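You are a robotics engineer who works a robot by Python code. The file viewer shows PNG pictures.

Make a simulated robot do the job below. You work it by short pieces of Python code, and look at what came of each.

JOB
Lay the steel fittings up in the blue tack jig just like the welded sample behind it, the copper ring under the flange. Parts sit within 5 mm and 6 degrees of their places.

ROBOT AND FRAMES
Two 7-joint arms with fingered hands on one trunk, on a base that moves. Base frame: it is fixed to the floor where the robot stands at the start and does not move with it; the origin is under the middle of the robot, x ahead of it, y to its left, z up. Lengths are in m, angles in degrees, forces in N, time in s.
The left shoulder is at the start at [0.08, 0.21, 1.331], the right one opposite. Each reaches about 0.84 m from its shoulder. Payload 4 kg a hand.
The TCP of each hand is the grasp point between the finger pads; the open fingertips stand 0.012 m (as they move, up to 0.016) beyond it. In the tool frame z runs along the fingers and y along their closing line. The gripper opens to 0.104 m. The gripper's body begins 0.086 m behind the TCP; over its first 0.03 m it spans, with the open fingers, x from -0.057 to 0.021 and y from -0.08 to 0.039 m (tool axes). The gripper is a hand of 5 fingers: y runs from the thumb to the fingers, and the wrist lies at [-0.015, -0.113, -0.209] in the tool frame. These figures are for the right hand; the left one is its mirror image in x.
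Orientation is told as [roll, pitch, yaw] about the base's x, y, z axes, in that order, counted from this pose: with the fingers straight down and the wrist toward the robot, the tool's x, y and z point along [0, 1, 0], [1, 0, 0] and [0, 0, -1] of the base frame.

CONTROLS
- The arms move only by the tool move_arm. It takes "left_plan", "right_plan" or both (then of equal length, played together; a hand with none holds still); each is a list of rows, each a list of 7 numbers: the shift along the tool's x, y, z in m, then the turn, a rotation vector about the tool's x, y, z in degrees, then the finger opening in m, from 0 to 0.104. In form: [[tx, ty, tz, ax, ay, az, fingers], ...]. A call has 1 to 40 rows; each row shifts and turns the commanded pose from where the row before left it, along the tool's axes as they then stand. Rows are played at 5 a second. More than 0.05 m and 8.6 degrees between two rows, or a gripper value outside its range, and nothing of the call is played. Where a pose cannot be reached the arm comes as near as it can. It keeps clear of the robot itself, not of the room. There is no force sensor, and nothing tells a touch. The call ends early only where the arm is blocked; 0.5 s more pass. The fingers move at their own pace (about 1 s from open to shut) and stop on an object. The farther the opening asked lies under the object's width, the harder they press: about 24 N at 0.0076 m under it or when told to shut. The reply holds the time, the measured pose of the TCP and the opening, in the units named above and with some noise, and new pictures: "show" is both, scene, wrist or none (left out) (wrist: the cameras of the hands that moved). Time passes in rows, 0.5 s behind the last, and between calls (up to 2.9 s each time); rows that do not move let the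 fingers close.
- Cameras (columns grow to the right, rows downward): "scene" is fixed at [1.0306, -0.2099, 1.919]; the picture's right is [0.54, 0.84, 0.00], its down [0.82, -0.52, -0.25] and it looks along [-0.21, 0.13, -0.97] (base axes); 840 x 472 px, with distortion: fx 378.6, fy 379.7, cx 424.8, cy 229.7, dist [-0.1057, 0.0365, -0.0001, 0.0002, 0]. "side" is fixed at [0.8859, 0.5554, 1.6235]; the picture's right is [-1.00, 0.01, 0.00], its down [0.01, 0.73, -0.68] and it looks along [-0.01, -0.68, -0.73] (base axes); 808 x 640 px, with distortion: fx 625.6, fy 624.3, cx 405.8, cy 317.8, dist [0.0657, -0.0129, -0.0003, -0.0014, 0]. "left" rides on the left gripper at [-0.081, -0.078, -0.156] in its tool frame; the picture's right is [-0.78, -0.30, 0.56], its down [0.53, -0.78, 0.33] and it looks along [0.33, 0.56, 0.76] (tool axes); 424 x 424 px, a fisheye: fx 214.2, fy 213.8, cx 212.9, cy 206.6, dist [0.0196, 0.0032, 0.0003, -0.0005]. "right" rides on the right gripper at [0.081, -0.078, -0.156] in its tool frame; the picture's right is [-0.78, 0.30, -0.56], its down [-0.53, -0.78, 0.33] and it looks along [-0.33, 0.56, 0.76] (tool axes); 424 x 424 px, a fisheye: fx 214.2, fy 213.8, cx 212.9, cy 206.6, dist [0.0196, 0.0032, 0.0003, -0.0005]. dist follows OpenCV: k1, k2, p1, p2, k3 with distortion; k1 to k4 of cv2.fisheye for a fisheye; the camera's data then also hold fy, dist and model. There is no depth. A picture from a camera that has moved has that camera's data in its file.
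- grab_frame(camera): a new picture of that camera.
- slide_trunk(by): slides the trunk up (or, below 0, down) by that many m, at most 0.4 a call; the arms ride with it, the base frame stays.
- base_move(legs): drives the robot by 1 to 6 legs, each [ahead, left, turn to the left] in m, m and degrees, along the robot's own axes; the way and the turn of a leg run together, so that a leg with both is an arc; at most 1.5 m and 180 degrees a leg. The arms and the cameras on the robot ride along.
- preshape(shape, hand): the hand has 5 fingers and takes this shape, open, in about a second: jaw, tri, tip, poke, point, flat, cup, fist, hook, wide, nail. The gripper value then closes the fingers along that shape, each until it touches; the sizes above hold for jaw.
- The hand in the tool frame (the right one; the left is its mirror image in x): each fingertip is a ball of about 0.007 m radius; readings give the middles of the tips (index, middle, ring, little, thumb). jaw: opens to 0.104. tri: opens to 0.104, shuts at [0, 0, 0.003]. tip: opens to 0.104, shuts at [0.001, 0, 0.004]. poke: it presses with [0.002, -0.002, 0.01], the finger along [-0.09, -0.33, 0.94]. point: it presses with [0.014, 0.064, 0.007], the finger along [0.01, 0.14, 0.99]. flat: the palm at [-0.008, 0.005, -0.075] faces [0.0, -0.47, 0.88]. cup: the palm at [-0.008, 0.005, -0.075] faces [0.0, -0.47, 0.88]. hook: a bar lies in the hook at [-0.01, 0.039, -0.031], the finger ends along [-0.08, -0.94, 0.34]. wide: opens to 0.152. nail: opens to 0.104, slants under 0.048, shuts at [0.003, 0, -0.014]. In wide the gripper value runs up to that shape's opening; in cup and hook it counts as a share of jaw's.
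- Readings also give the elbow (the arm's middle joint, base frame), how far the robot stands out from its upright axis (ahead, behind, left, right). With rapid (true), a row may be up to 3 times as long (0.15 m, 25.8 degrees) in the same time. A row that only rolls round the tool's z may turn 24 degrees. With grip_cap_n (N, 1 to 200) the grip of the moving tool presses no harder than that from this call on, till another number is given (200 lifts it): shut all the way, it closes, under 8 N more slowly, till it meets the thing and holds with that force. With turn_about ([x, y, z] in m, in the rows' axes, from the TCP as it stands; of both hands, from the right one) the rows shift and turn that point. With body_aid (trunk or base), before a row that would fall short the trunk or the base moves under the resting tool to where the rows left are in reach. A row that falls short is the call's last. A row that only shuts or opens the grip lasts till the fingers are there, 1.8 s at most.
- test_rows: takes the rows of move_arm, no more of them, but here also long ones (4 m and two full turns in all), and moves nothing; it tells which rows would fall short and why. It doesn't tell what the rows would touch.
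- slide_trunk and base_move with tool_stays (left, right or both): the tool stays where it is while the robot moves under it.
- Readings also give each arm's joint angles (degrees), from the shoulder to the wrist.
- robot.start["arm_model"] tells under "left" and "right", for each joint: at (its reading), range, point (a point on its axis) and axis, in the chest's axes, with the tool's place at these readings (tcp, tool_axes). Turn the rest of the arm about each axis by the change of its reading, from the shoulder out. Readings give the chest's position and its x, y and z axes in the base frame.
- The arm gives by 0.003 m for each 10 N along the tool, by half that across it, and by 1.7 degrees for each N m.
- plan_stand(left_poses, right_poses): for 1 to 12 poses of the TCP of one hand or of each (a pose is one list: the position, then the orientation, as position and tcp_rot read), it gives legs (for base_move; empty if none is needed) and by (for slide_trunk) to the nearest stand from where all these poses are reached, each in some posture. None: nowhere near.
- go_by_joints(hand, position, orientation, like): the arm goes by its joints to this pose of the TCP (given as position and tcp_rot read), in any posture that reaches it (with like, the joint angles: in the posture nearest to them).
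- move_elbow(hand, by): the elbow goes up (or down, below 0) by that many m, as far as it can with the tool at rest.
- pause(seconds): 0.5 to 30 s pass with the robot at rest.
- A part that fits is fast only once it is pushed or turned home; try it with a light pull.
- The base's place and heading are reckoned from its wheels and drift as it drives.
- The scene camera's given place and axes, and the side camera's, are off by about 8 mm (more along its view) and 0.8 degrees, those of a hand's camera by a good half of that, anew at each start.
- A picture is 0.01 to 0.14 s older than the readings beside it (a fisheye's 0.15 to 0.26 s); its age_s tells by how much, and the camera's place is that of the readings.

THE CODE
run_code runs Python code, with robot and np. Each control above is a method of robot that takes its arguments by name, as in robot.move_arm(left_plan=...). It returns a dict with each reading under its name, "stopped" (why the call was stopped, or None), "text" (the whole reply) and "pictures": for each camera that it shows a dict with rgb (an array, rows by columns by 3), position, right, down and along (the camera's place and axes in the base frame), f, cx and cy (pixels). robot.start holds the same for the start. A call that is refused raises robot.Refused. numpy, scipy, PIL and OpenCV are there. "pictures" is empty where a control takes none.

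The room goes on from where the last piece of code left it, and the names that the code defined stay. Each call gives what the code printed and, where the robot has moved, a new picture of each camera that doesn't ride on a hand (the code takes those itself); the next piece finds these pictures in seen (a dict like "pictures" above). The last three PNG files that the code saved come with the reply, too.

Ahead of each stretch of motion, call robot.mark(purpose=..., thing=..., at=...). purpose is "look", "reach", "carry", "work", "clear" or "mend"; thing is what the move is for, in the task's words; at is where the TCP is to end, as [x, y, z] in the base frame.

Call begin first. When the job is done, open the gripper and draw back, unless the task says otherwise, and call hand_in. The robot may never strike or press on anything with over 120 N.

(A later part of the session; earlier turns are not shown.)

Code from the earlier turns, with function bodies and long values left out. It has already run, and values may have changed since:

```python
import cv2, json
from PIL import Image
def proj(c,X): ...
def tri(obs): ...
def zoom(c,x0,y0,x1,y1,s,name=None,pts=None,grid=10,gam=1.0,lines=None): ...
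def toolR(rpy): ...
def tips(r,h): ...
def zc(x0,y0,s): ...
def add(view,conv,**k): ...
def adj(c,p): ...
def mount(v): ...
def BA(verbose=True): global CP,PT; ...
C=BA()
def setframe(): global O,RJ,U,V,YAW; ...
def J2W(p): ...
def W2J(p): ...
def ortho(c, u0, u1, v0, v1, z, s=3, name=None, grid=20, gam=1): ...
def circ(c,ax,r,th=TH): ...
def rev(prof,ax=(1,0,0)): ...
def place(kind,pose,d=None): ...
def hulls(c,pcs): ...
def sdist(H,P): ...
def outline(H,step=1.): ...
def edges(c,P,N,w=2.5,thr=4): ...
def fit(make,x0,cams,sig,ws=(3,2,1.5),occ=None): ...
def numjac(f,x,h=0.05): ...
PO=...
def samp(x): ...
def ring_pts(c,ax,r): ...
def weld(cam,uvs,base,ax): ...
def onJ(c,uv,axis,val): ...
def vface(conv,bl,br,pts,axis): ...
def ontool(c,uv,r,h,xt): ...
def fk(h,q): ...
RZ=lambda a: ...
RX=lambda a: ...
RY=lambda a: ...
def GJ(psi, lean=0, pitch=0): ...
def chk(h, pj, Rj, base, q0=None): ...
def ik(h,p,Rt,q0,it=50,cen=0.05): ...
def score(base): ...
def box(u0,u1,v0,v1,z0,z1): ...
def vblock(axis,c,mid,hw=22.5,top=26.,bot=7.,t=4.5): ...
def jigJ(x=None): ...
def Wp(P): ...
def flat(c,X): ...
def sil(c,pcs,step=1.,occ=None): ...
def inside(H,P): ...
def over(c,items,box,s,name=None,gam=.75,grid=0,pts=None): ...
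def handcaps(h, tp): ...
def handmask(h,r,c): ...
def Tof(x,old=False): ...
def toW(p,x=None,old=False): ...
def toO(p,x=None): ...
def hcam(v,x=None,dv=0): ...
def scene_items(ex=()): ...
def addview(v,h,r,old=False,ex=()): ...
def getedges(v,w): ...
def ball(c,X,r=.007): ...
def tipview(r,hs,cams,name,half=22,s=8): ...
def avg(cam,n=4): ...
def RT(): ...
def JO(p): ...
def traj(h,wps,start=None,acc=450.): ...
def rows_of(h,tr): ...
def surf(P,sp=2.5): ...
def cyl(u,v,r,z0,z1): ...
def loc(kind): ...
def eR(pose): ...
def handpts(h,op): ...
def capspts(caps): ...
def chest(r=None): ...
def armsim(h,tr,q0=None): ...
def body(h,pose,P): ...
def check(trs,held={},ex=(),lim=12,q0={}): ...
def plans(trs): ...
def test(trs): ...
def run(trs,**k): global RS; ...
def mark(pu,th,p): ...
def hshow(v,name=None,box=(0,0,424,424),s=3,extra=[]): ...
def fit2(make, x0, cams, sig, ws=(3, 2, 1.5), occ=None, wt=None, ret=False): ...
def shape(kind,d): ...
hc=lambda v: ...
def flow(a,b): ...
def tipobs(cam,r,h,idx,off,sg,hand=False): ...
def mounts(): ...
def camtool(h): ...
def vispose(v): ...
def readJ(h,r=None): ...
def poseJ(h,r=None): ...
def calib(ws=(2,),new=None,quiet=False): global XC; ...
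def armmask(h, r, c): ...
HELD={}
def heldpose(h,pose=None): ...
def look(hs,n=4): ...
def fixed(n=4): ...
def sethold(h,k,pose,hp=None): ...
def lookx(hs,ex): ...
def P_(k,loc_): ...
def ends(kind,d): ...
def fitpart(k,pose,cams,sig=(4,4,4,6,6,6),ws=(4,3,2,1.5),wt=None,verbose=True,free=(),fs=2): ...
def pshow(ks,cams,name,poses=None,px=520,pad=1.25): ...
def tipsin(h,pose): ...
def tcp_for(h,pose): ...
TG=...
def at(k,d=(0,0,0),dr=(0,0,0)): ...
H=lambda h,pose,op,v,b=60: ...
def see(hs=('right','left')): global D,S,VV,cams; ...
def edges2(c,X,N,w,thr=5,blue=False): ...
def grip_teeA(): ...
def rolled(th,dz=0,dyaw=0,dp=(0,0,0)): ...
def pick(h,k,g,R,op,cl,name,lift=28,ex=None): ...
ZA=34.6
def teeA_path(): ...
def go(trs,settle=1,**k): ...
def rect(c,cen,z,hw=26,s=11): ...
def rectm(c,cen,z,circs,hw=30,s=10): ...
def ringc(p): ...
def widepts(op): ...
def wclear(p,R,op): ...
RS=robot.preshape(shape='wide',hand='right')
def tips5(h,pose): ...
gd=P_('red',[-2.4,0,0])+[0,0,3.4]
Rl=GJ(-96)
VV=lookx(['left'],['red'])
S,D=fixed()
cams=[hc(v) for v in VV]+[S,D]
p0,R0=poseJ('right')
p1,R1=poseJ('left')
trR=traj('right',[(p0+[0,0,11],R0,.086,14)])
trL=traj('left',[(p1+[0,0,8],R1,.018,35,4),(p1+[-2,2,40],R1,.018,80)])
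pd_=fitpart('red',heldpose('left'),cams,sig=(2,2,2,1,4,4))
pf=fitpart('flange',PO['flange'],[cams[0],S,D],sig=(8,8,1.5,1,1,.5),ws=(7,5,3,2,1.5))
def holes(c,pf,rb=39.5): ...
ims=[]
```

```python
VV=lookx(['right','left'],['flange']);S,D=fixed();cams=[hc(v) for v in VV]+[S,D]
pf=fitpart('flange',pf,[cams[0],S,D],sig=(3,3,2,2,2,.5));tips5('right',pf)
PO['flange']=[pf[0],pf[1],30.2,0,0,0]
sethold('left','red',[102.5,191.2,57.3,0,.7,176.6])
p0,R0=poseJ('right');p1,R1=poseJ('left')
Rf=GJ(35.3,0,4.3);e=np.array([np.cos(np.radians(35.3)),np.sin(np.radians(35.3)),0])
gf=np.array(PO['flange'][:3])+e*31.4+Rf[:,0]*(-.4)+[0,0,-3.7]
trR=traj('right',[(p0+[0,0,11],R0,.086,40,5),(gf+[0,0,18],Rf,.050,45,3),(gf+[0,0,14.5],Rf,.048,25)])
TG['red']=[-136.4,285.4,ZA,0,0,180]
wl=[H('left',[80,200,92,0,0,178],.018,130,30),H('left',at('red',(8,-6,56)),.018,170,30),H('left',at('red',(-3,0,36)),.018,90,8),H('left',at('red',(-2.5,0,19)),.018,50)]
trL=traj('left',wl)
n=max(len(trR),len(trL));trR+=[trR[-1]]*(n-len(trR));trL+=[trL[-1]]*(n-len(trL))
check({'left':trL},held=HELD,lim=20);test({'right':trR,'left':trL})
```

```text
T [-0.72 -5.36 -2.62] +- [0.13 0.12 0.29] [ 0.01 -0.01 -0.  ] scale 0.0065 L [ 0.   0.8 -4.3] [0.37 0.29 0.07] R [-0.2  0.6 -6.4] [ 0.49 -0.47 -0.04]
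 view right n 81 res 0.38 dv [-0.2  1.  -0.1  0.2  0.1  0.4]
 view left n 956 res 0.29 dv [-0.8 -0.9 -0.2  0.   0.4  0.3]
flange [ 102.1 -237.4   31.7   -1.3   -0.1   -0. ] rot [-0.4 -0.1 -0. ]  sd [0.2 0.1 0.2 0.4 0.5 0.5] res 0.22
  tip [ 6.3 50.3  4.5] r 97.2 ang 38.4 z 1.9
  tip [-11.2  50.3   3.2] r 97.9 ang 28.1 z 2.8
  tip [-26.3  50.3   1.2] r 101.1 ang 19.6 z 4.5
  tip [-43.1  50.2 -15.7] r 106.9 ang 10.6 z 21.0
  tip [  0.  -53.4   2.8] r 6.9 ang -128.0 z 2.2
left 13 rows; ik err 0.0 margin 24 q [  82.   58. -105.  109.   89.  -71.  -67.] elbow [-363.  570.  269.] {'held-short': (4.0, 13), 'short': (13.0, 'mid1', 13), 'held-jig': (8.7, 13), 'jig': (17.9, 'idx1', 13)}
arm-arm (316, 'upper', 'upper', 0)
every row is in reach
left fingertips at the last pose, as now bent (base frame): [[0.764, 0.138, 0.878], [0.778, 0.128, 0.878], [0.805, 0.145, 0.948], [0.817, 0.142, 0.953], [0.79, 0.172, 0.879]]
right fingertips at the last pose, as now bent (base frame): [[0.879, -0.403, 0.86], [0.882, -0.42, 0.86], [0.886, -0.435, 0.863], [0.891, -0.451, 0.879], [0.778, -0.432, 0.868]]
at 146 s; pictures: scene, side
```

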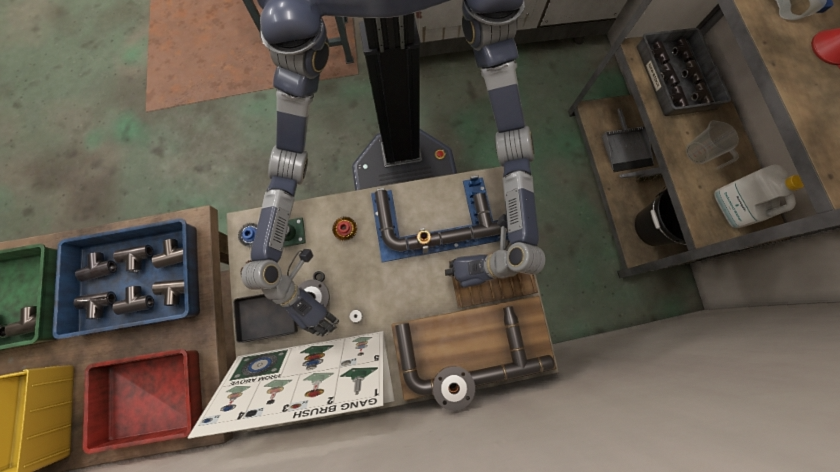

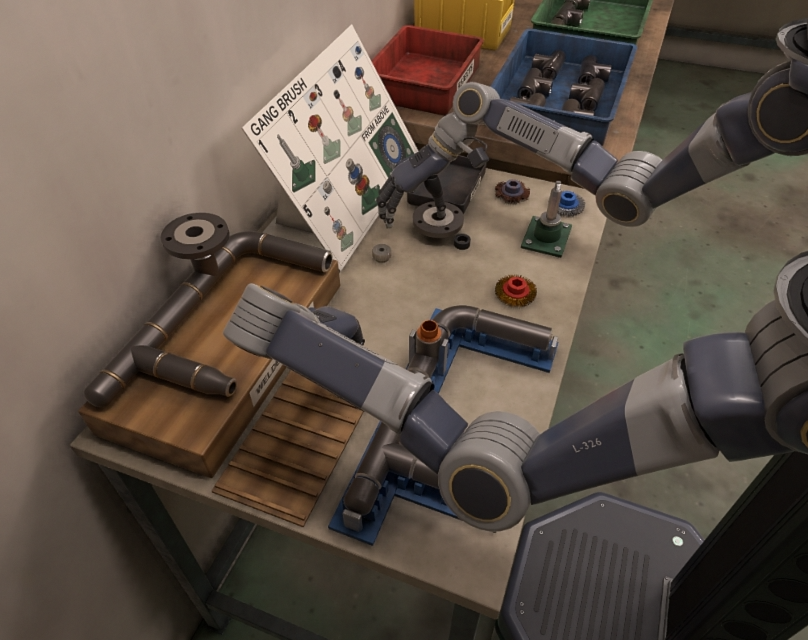

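```python
mark('mend','flange',gf+[0,0,14.5]);r=go({'right':trR,'left':trL},settle=2)
VV=lookx(['right','left'],['flange']);S,D=fixed();cams=[hc(v) for v in VV]+[S,D]
pf=fitpart('flange',PO['flange'],[cams[0],S,D],sig=(3,3,2,2,2,.5));tips5('right',pf)
pf2=fitpart('flange',PO['flange'],[S,D],sig=(3,3,2,.3,.3,.5))
pf3=fitpart('flange',PO['flange'],[cams[0]],sig=(3,3,2,.3,.3,.5));tips5('right',pf3)
pd_=fitpart('red',heldpose('left'),cams[1:],sig=(2,2,2,1,4,4));print(heldpose('left').round(1))
ps=fitpart('short',PO['short'],cams[1:],sig=(3,1,1,1,1,1))
pshow(['flange'],[cams[0],S,D],'a.png',{'flange':pf},pad=1.5,px=620);pshow(['red','short'],cams[1:],'b.png',{'red':pd_,'short':ps},pad=1.3,px=620)
```

```text
right at [ 127.  -219.1   40.5] err [-1.   0.5 -0.5] [ 0.  -0.2  0.1] open 0.0478 q [35.1, 42.9, -24.6, 59.5, 41.4, -77.4, -49.9]
left at [-138.   287.2   55.8] err [ 0.1  0.5 -1.3] [-0.2  0.3  0.1] open 0.0268 q [75.8, 13.7, -64.8, 107.5, 54.0, -113.8, -81.7]
T [-0.71 -5.37 -2.63] +- [0.13 0.12 0.29] [ 0.02 -0.01 -0.  ] scale 0.0064 L [ 0.1  0.7 -4.3] [0.38 0.29 0.07] R [-0.2  0.6 -6.4] [ 0.49 -0.46 -0.04]
 view right n 124 res 0.33 dv [-0.2  0.1 -0.4 -0.1  0.2  0.1]
 view left n 419 res 0.21 dv [ 0.9 -0.4 -0.8  0.1 -0.4  0.1]
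flange [ 100.2 -239.    30.6   -1.8   -0.4    0. ] rot [-1.8 -0.4  0. ]  sd [0.2 0.1 0.3 0.4 0.5 0.5] res 0.29
  tip [ 5.6 31.   4.1] r 63.2 ang 40.9 z 4.6
  tip [-11.3  31.2   4.1] r 64.0 ang 25.7 z 4.1
  tip [-26.9  31.3   1. ] r 68.6 ang 12.7 z 6.8
  tip [-43.4  34.3 -11.6] r 79.8 ang 2.5 z 18.8
  tip [  0.6 -31.4   3.1] r 1.4 ang 95.2 z 9.2
flange [ 100.9 -238.    30.6   -0.2   -0.1   -0. ] rot [-0.2 -0.1 -0. ]  sd [0.3 0.6 0.6 0.3 0.3 0.5] res 0.21
flange [  99.6 -239.1   31.9   -0.2    0.1    0. ] rot [-0.2  0.1  0. ]  sd [0.2 0.1 0.3 0.3 0.3 0.5] res 0.15
  tip [ 5.6 31.   4.1] r 63.8 ang 40.8 z 2.6
  tip [-11.3  31.2   4.1] r 64.6 ang 25.7 z 2.6
  tip [-26.9  31.3   1. ] r 69.2 ang 12.9 z 5.7
  tip [-43.4  34.3 -11.6] r 80.2 ang 3.0 z 18.1
  tip [  0.6 -31.4   3.1] r 1.8 ang 77.6 z 7.9
red [-138.4  285.4   52.     0.2    0.6 -178.7] rot [ 0.  -0.8  1.2]  sd [0.5 0.8 1.4 1.  1.1 0.8] res 0.23
[-138.9  286.2   53.     0.2   -0.2 -180. ]
short [-82.  285.   34.6  -0.   -0.1  -0.1] rot [-0.  -0.1 -0.1]  sd [1.5 0.6 1.  1.  1.  0.9] res 0.37
at 149 s; pictures: scene, side, a.png, b.png
```

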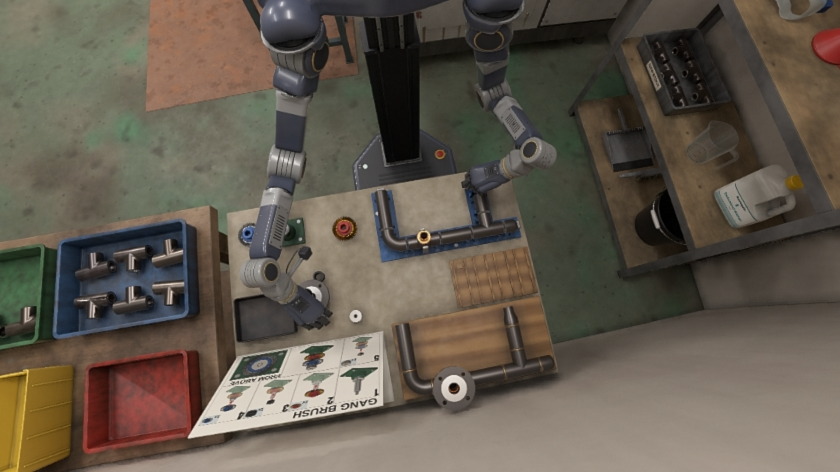

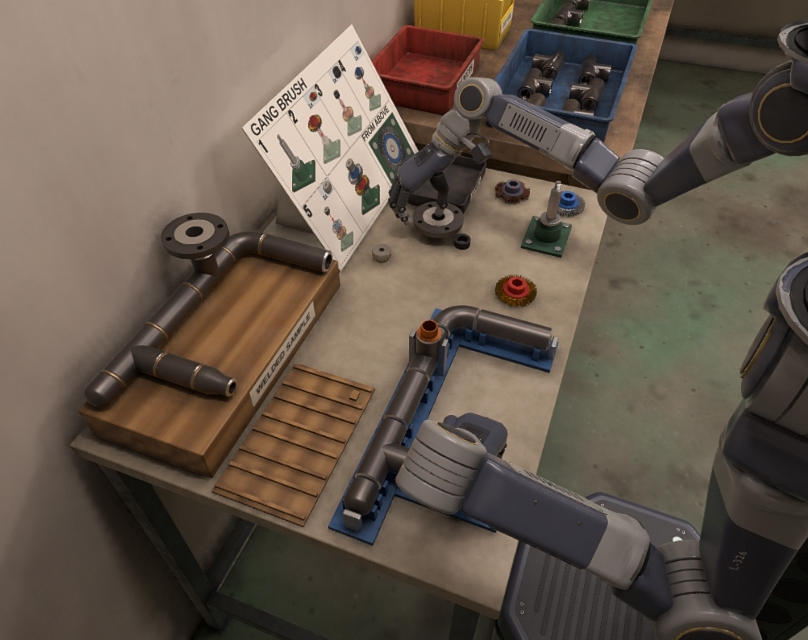

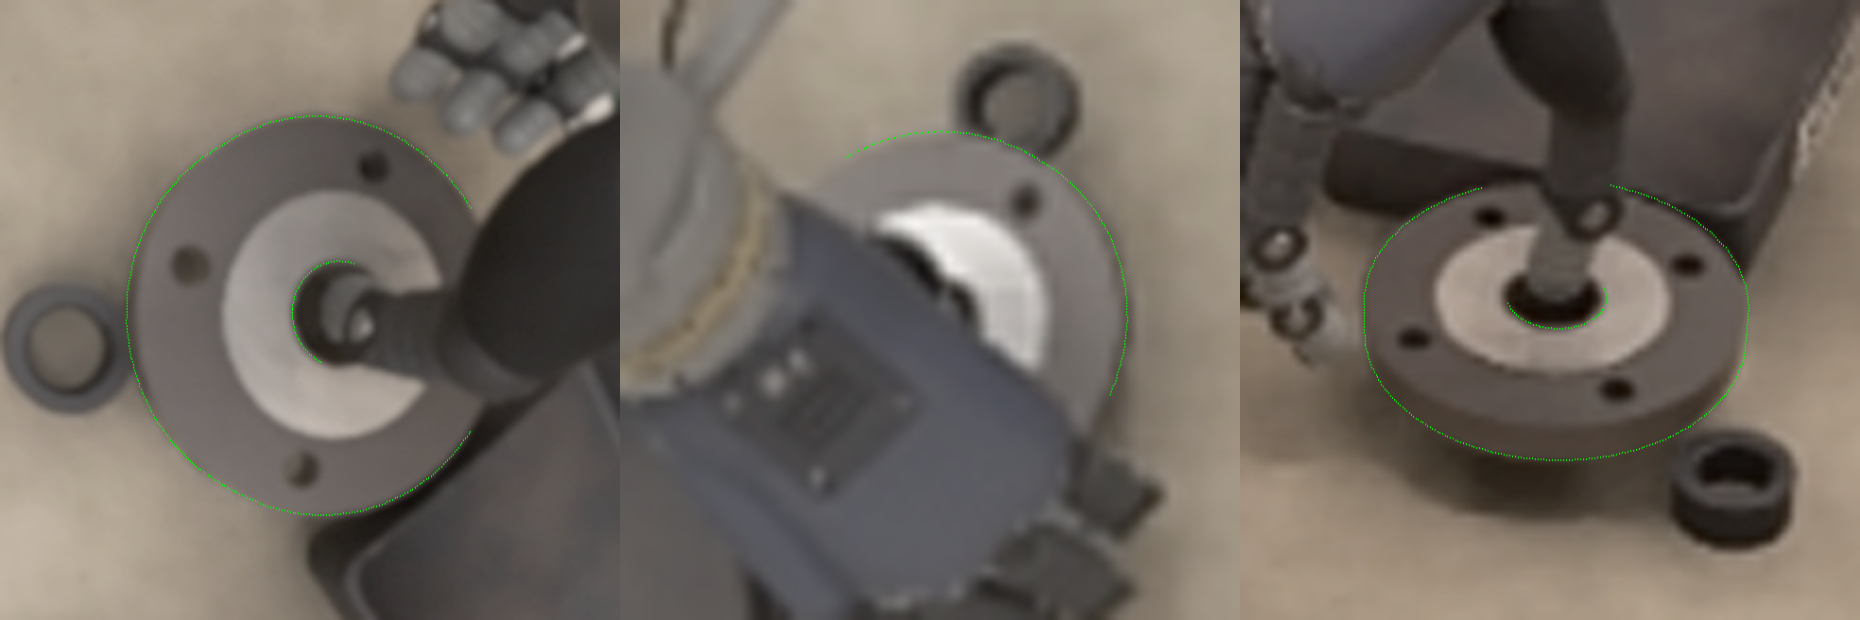

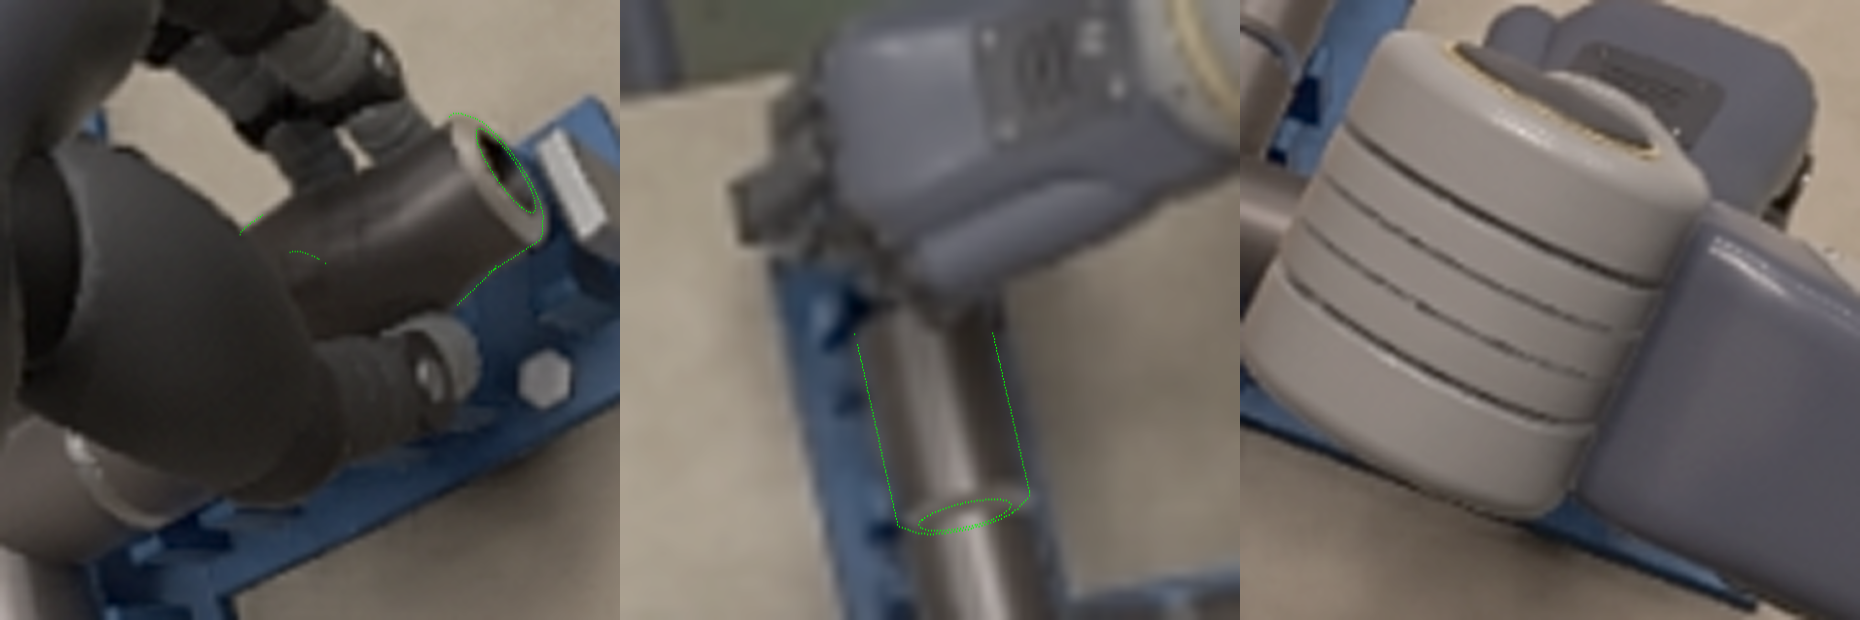

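```python
PO['flange']=[100.3,-238.6,30.4,0,0,0]
sethold('left','red',[-138.5,285.6,52.4,0,.4,181.0])
p0,R0=poseJ('right')
g=p0-e*1.1-R0[:,0]*.9+[0,0,-13]
trR=traj('right',[(g+[0,0,8],R0,.048,22,2),(g,R0,.048,20)])
TG['red']=[-135.7,285.4,ZA+.3,0,0,180]
wl=[H('left',at('red',(-2.2,0,5)),.018,28,2),H('left',at('red',(-.3,0,1.5)),.018,14,1),H('left',at('red',(0,0,-.3)),.018,12)]
trL=traj('left',wl);check({'left':trL},held=HELD)
mark('carry','reducer',wl[-1][0]);r=go({'right':trR,'left':trL},settle=2)
VV=lookx(['right','left'],['flange']);S,D=fixed();cams=[hc(v) for v in VV]+[S,D]
pf=fitpart('flange',PO['flange'],[cams[0],S,D],sig=(3,3,2,.5,.5,.5));tips5('right',pf)
pf3=fitpart('flange',PO['flange'],[cams[0]],sig=(3,3,2,.3,.3,.5));tips5('right',pf3)
pd_=fitpart('red',heldpose('left'),cams[1:],sig=(2,2,2,1,4,4));print(heldpose('left').round(1))
pshow(['flange'],[cams[0],S,D],'a.png',{'flange':pf},pad=1.5,px=620);pshow(['red','short'],cams[1:3],'b.png',{'red':pd_},pad=1.3,px=620)
```

```text
left 5 rows; ik err 0.0 margin 5 q [  83.   50. -102.  105.   84.  -77.  -71.] elbow [-371.  546.  234.] {'held-jig': (1.1, 5), 'held-short': (0.8, 5), 'short': (1.4, 'ring2', 5), 'jig': (1.1, 'mid1', 5)}
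arm-arm (316, 'upper', 'upper', 0)
right at [ 125.9 -221.8   28.1] err [ 0.1 -0.8  0.5] [ 0.1 -0.   0.1] open 0.0478 q [35.1, 42.1, -24.5, 57.7, 41.5, -75.4, -51.4]
left at [-134.4  284.6   39.2] err [ 0.8 -2.6  0.5] [ 0.  -0.3 -0.6] open 0.0263 q [82.8, 18.3, -77.0, 104.3, 57.9, -107.4, -81.9]
T [-0.72 -5.39 -2.63] +- [0.13 0.12 0.29] [ 0.02 -0.01 -0.  ] scale 0.0064 L [ 0.1  0.7 -4.4] [0.38 0.3  0.08] R [-0.2  0.6 -6.4] [ 0.49 -0.46 -0.03]
 view right n 83 res 0.25 dv [-0.1 -0.6 -0.5 -0.3  0.2 -0.2]
 view left n 437 res 0.25 dv [ 0.4  0.6 -1.6  0.4 -0.2 -0.1]
flange [ 100.4 -239.2   30.9   -0.7   -0.1   -0. ] rot [-0.7 -0.1 -0. ]  sd [0.2 0.1 0.3 0.3 0.4 0.5] res 0.26
  tip [ 5.6 31.   4.1] r 61.7 ang 40.2 z -9.3
  tip [-11.3  31.2   4.1] r 62.7 ang 24.6 z -9.5
  tip [-26.9  31.3   1. ] r 67.7 ang 11.5 z -6.5
  tip [-43.4  34.3 -11.6] r 79.0 ang 1.6 z 5.7
  tip [  0.6 -31.4   3.1] r 0.8 ang -162.0 z -4.2
flange [ 100.1 -239.2   31.7   -0.2    0.1    0. ] rot [-0.2  0.1  0. ]  sd [0.2 0.1 0.3 0.3 0.3 0.5] res 0.14
  tip [ 5.6 31.   4.1] r 61.9 ang 39.9 z -10.3
  tip [-11.3  31.2   4.1] r 63.0 ang 24.4 z -10.4
  tip [-26.9  31.3   1. ] r 68.0 ang 11.4 z -7.3
  tip [-43.4  34.3 -11.6] r 79.3 ang 1.6 z 5.1
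  tip [  0.6 -31.4   3.1] r 0.5 ang -146.9 z -5.1
red [-138.7  284.3   36.3    0.5   -7.1  172.3] rot [ 0.   7.5 -7.1]  sd [0.5 0.7 1.3 1.  1.  1.1] res 0.36
[-135.7  283.7   35.8   -0.     0.4  179.5]
at 150 s; pictures: scene, side, a.png, b.png
```

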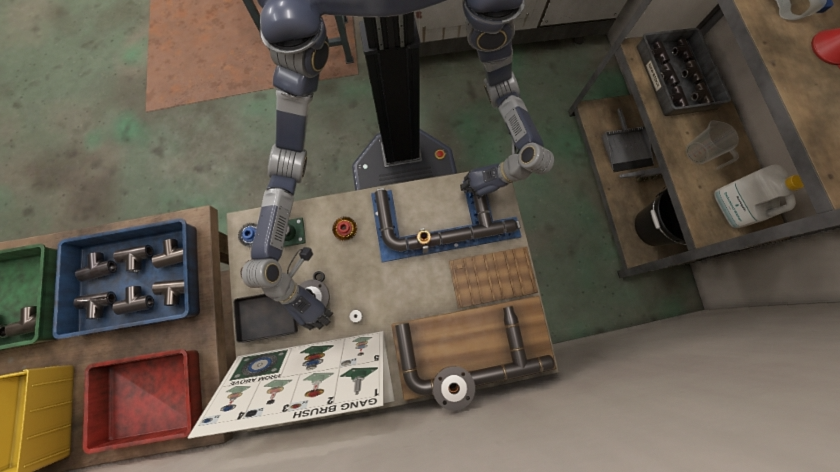

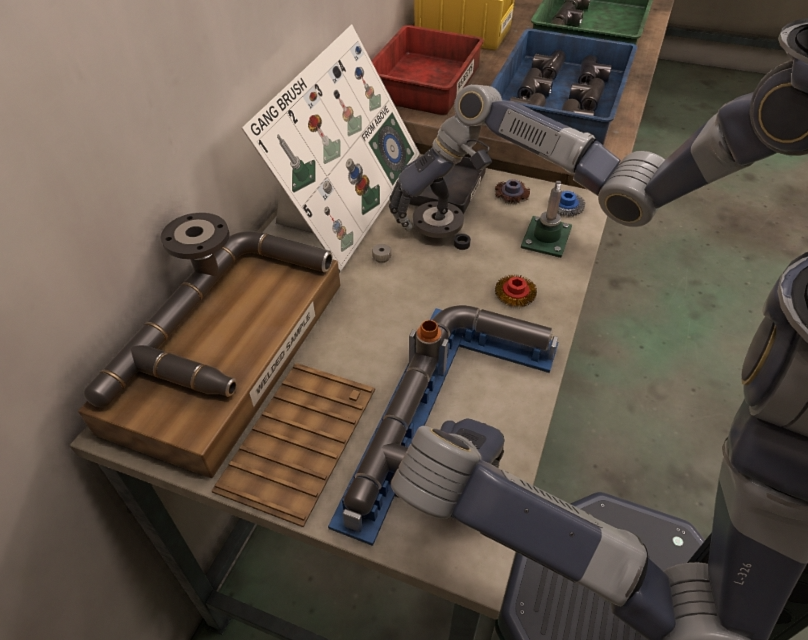

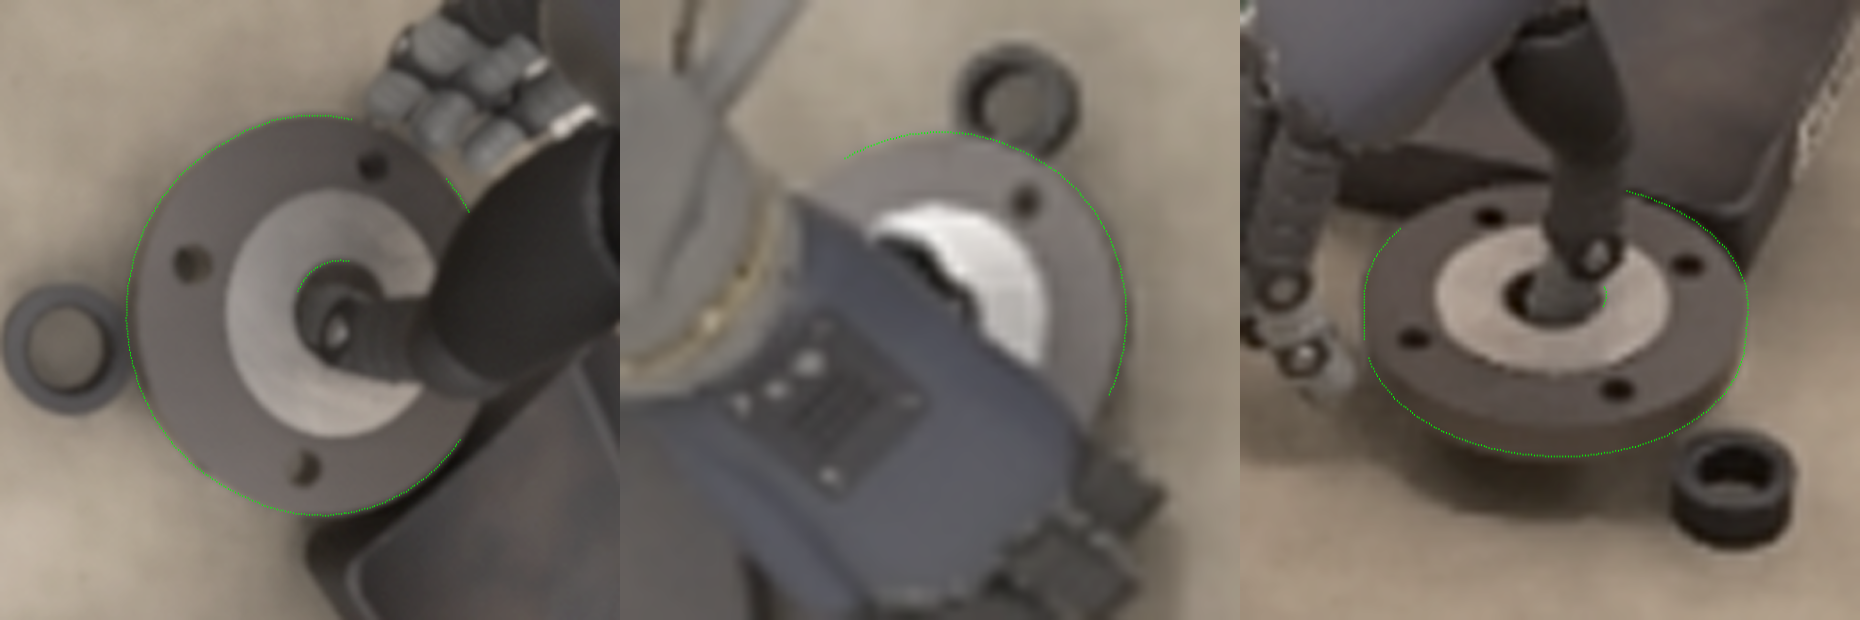

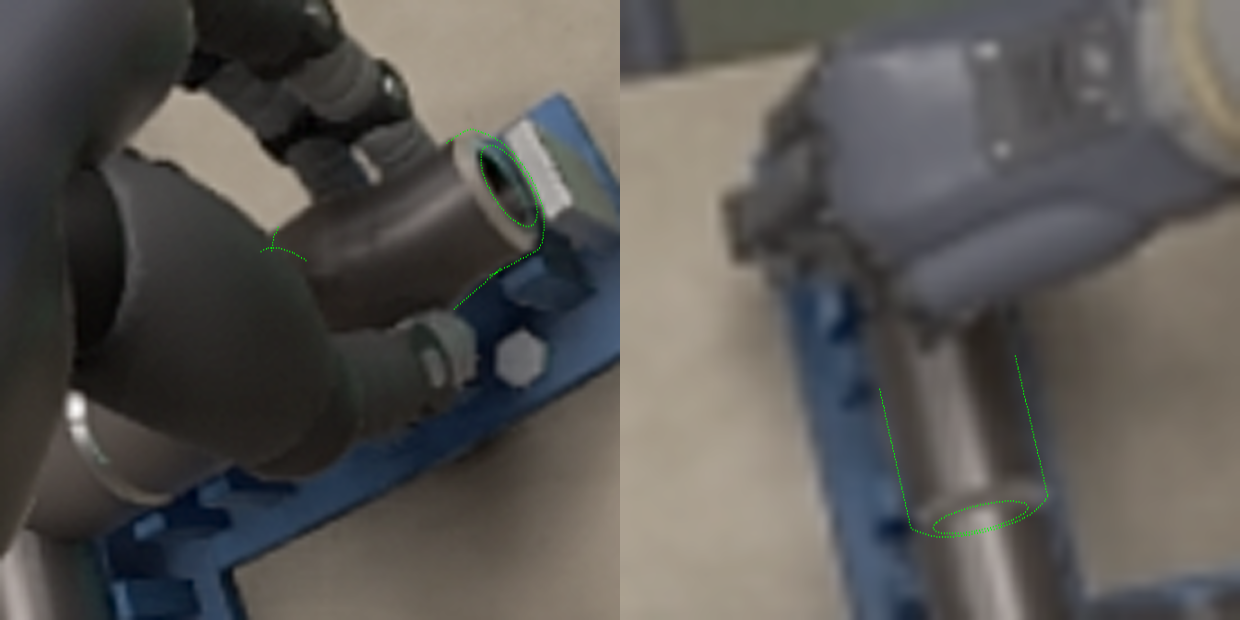

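```python
hp=heldpose('left')
a=fitpart('red',hp,[cams[1]],sig=(2,2,2,1,8,8),ws=(3,2,1.5,1.2))
b=fitpart('red',[-135.7,285.4,34.9,0,-3,180],[cams[1]],sig=(2,1,1,1,6,6),ws=(3,2,1.5,1.2))
print(RS['left_fingertips'])
c=cams[1];p=proj(c,J2W(np.array([[-140,285,35]])/1000))[0].round().astype(int)
im=c['rgb'][p[1]-55:p[1]+65,p[0]-85:p[0]+55].astype(np.float32);im=(np.clip(im/200,0,1)**.6*255).astype(np.uint8)
Image.fromarray(im).resize((1260,1080),Image.LANCZOS).save('a.png')
pshow(['red'],[c],'b.png',{'red':b},pad=1.3,px=620);pshow(['red'],[c],'c.png',{'red':[-135.7,285.4,34.9,0,0,180]},pad=1.3,px=620)
```

```text
red [-135.3  284.5   35.6   -0.     1.5  179.1] rot [ 0.  -1.2 -0.4]  sd [0.5 0.8 1.4 1.  1.1 0.9] res 0.09
red [-135.3  284.5   35.4   -0.     1.4  179. ] rot [ 0.  -4.4 -1. ]  sd [0.3 0.5 0.8 1.  1.1 0.8] res 0.13
[[-0.0082, 0.0185, 0.0042], [0.0095, 0.0226, 0.0032], [0.025, -0.004, -0.0653], [0.0371, -0.006, -0.0712], [0.0002, -0.0217, 0.0027]]
at 150 s; pictures: a.png, b.png, c.png
```

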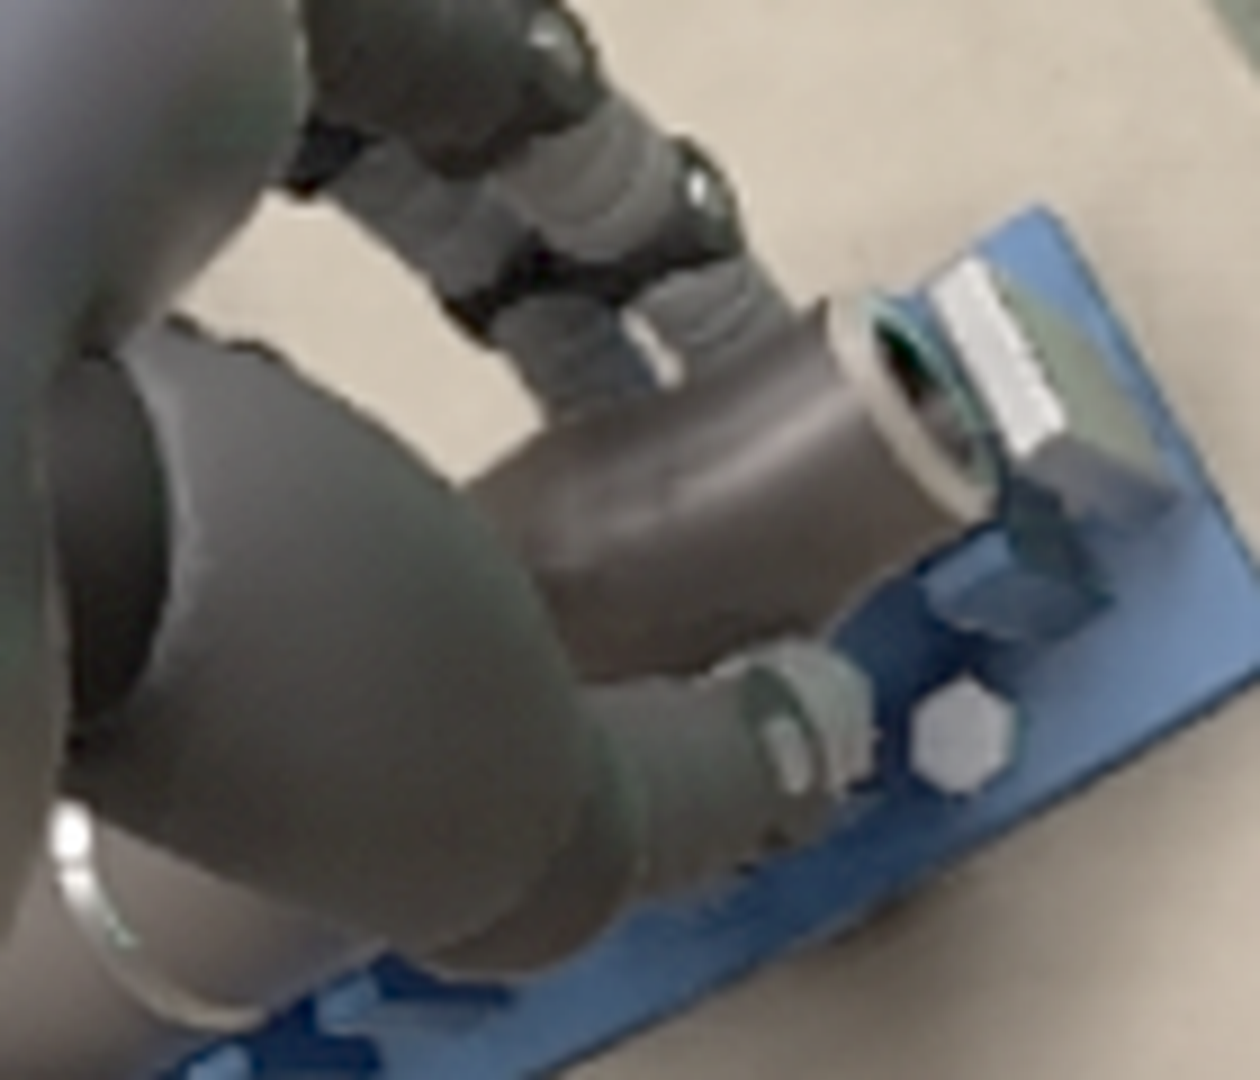

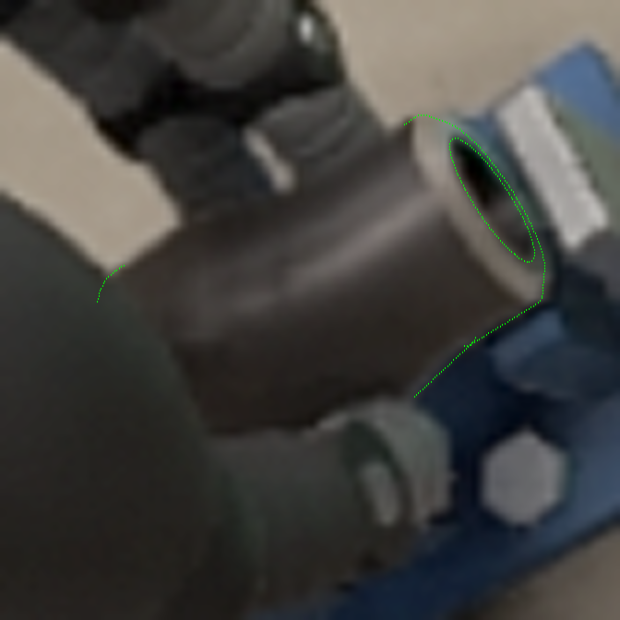

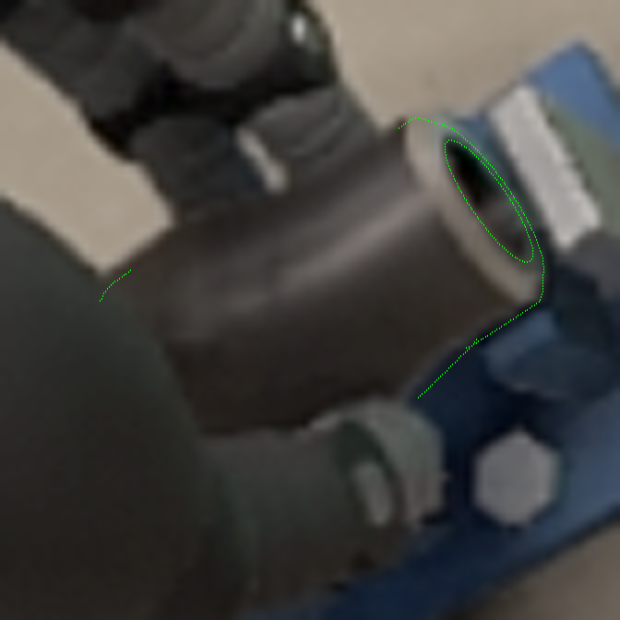

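```python
p0,R0=poseJ('right');p1,R1=poseJ('left')
g=p0+e*.3+[0,0,.3]
trR=[(p0,R0,.048),(g,R0,.041),(g,R0,.034),(g,R0,.024),(g,R0,.024)]
trL=[(p1,R1,.018),(p1,R1,.029),(p1,R1,.036),(p1,R1,.044)]
mark('reach','flange',g);r=run({'right':trR,'left':trL})
del HELD['left'];PO['red']=[-135.4,285.2,ZA,0,0,180]
VV=lookx(['right','left'],['flange','red']);S,D=fixed();cams=[hc(v) for v in VV]+[S,D]
pf=fitpart('flange',PO['flange'],[cams[0],S,D],sig=(3,3,2,2,2,.5));tips5('right',pf)
pf3=fitpart('flange',PO['flange'],[cams[0]],sig=(3,3,2,.3,.3,.5));tips5('right',pf3)
pd_=fitpart('red',PO['red'],[cams[1]],sig=(2,2,2,1,4,4),ws=(2.5,2,1.5,1.2));tipsin('left',pd_)
pshow(['flange'],[cams[0],S,D],'a.png',{'flange':pf},pad=1.5,px=620);pshow(['red'],[cams[1]],'b.png',{'red':pd_},pad=1.8,px=620)
REF=dict(rgb=cams[0]['rgb'].copy(),tips=np.array(RS['right_fingertips']))
```

```text
right at [ 127.1 -220.5   28.4] err [1.2 1.2 0.6] [-0.  -0.2  0.1] open 0.03 q [34.9, 42.3, -24.5, 57.5, 41.6, -75.4, -51.5]
left at [-134.7  284.2   39. ] err [ 0.5 -1.4 -1. ] [ 0.1  0.2 -0.1] open 0.0449 q [82.8, 18.2, -77.0, 104.2, 57.6, -107.3, -81.9]
T [-0.73 -5.38 -2.63] +- [0.13 0.12 0.29] [ 0.02 -0.01 -0.01] scale 0.0064 L [ 0.1  0.7 -4.4] [0.38 0.3  0.08] R [-0.2  0.7 -6.4] [ 0.49 -0.46 -0.03]
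 view right n 98 res 0.2 dv [ 0.3  0.3  0.2  0.1 -0.2  0. ]
 view left n 451 res 0.24 dv [-0.3  0.2 -0.6  0.   0.1 -0.1]
flange [ 101.5 -237.4   30.4   -1.3   -0.2    0. ] rot [-1.3 -0.2  0. ]  sd [0.1 0.1 0.3 0.4 0.7 0.5] res 0.24
  tip [ 4.2 23.3  4. ] r 53.2 ang 39.4 z -8.1
  tip [-10.7  24.1   4.5] r 55.0 ang 23.7 z -8.9
  tip [-27.6  18.8   0.1] r 56.3 ang 5.4 z -4.5
  tip [-42.1  21.8 -12.3] r 67.7 ang -3.8 z 7.4
  tip [ -0.2 -20.8   1.8] r 9.2 ang 31.3 z -3.3
flange [ 101.1 -237.4   31.3   -0.2    0.     0. ] rot [-0.2  0.   0. ]  sd [0.1 0.1 0.3 0.3 0.3 0.5] res 0.15
  tip [ 4.2 23.3  4. ] r 53.4 ang 39.1 z -9.5
  tip [-10.7  24.1   4.5] r 55.3 ang 23.4 z -10.1
  tip [-27.6  18.8   0.1] r 56.7 ang 5.3 z -5.3
  tip [-42.1  21.8 -12.3] r 68.1 ang -3.7 z 6.8
  tip [ -0.2 -20.8   1.8] r 9.5 ang 29.9 z -4.3
red [-135.6  285.5   34.9    0.     1.3 -179.8] rot [ 0.  -1.3  0.2]  sd [0.4 0.8 1.3 1.  1.1 0.8] res 0.11
  tip in part [ 9.7 28.5  1.1]
  tip in part [-7.2 30.3 -0.9]
  tip in part [ -1.7 -30.9   1.6]
at 152 s; pictures: scene, side, a.png, b.png
```

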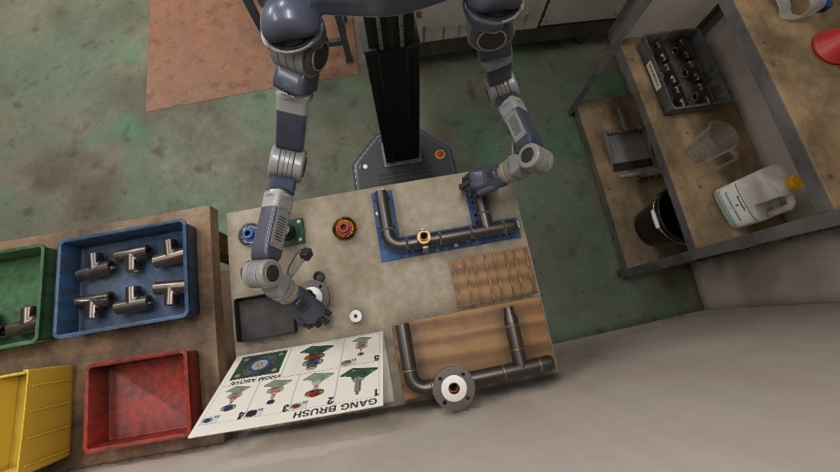

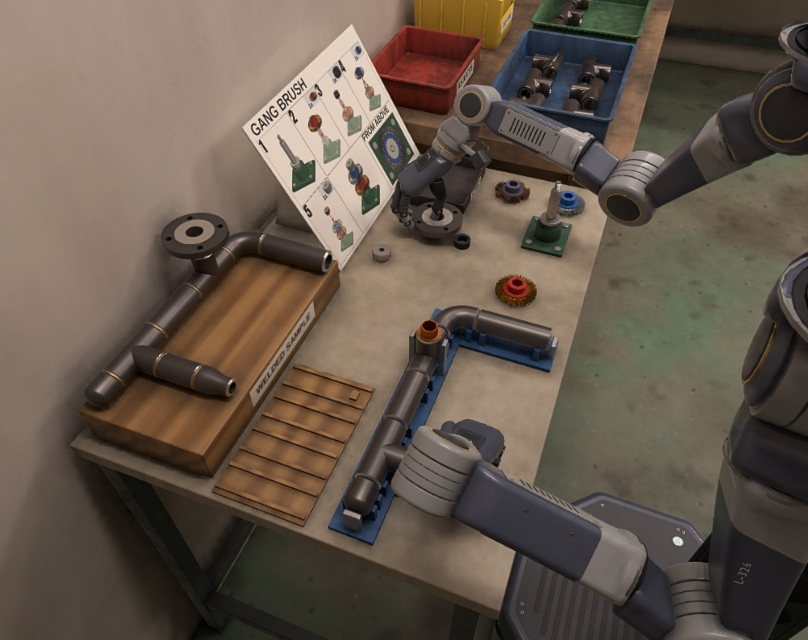

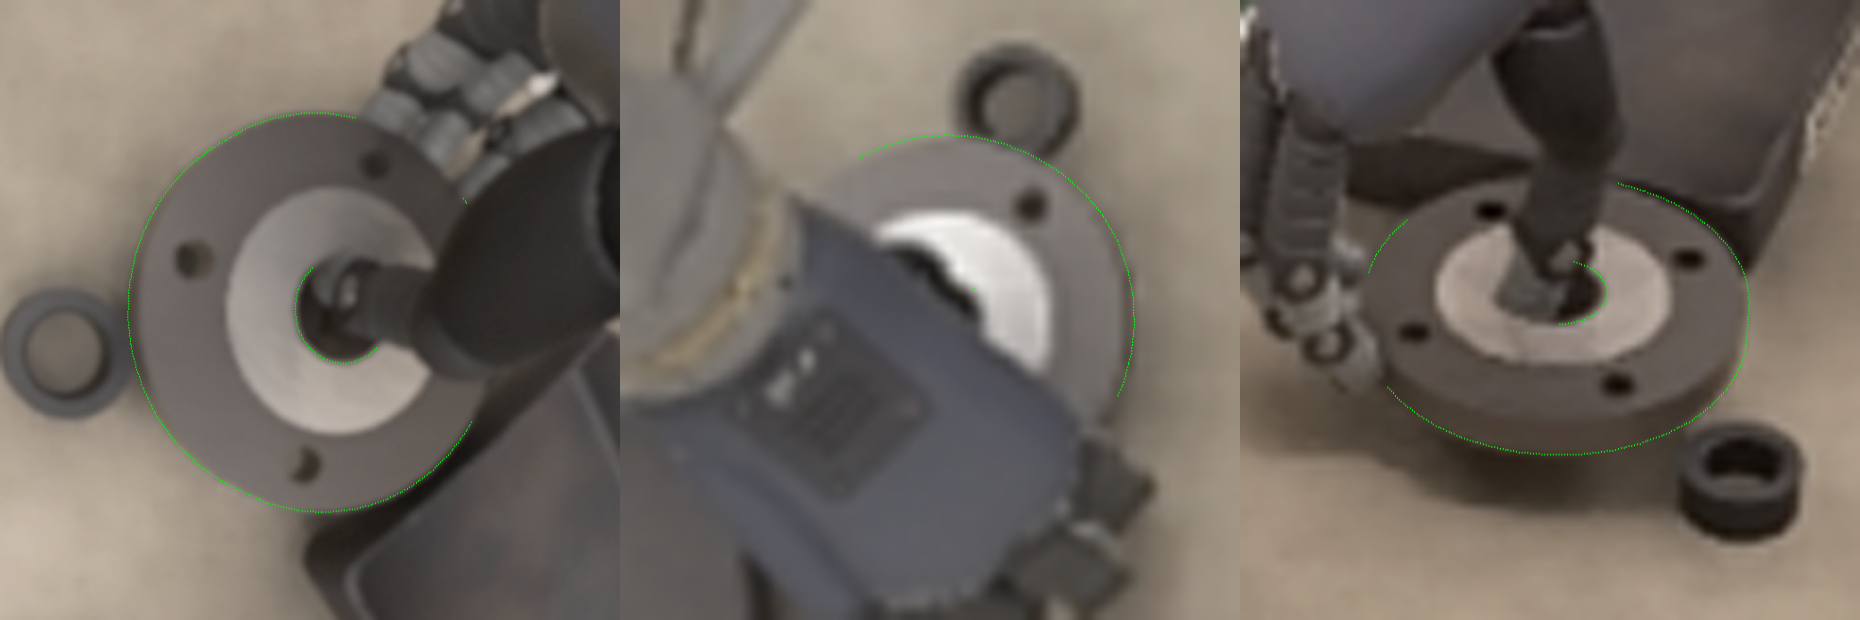

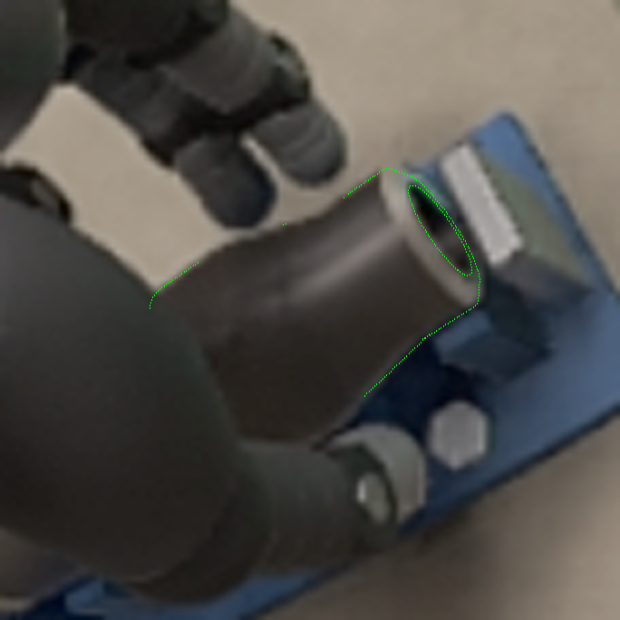

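```python
PO['red']=[-135.6,285.4,ZA,0,0,180];PO['flange']=[101.4,-237.4,30.6,0,0,0];sethold('right','flange',PO['flange'])
p0,R0=poseJ('right');p1,R1=poseJ('left')
trR=traj('right',[(p0+[0,0,8],R0,.024,7)])
trL=traj('left',[(p1+[0,0,32],R1,.046,60,14),(np.array([-85,298,92.]),GJ(-90,20),.046,110)])
check({'left':trL});print(robot.test_rows(**plans({'left':trL})[0])['text'].split('\n')[0])
mark('carry','flange',p0+[0,0,8]);r=go({'right':trR,'left':trL},settle=2)
see()
pf=fitpart('flange',heldpose('right'),[cams[0],S,D],sig=(3,3,3,4,4,.5),ws=(6,4,3,2,1.5));print(heldpose('right').round(1));tips5('right',pf)
pshow(['flange'],[cams[0],S,D],'a.png',{'flange':pf},pad=1.5,px=620)
hshow(VV[1],'b.png')
```

```text
left 9 rows; ik err 0.0 margin 14 q [  89.   59. -103.  115.   83.  -60.  -75.] elbow [-396.  571.  272.] {'jig': (3.2, 'mid1', 0), 'short': (1.4, 'ring2', 0), 'red': (2.9, 'ring2', 0)}
arm-arm (316, 'upper', 'upper', 0)
every row is in reach
right at [ 126.1 -221.2   33.8] err [-0.2 -0.8 -1.6] [ 0.1 -0.2  0.1] open 0.0299 q [35.3, 42.3, -24.4, 58.9, 41.5, -76.4, -50.9]
left at [-84.5 297.6  89.9] err [ 0.5 -0.4 -2.1] [-0.4  0.   0. ] open 0.0459 q [91.9, 22.0, -80.9, 114.4, 61.8, -94.8, -86.7]
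T [-0.73 -5.39 -2.61] +- [0.13 0.12 0.29] [ 0.03 -0.01 -0.  ] scale 0.0063 L [ 0.1  0.7 -4.4] [0.39 0.3  0.08] R [-0.2  0.7 -6.4] [ 0.49 -0.46 -0.03]
 view right n 117 res 0.39 dv [ 0.1  0.4 -0.   0.1 -0.1  0.1]
 view left n 725 res 0.25 dv [ 0.4  0.6 -1.   0.8 -0.2  0. ]
flange [ 100.9 -238.    32.1    1.3   -4.    -0. ] rot [ 1.2 -3.9 -0. ]  sd [0.2 0.1 0.3 0.4 0.7 0.5] res 0.26
[ 101.  -238.1   36.6    0.1   -0.1    0. ]
  tip [ 6.4 24.2  4.7] r 53.8 ang 41.6 z -8.7
  tip [-10.7  24.1   4.5] r 54.5 ang 23.4 z -8.8
  tip [-26.8  18.    0.5] r 55.2 ang 5.5 z -4.3
  tip [-42.1  21.8 -12.3] r 68.5 ang -3.5 z 7.5
  tip [ -0.4 -22.7   3. ] r 7.3 ang 27.0 z -0.6
at 155 s; pictures: scene, side, a.png, b.png
```

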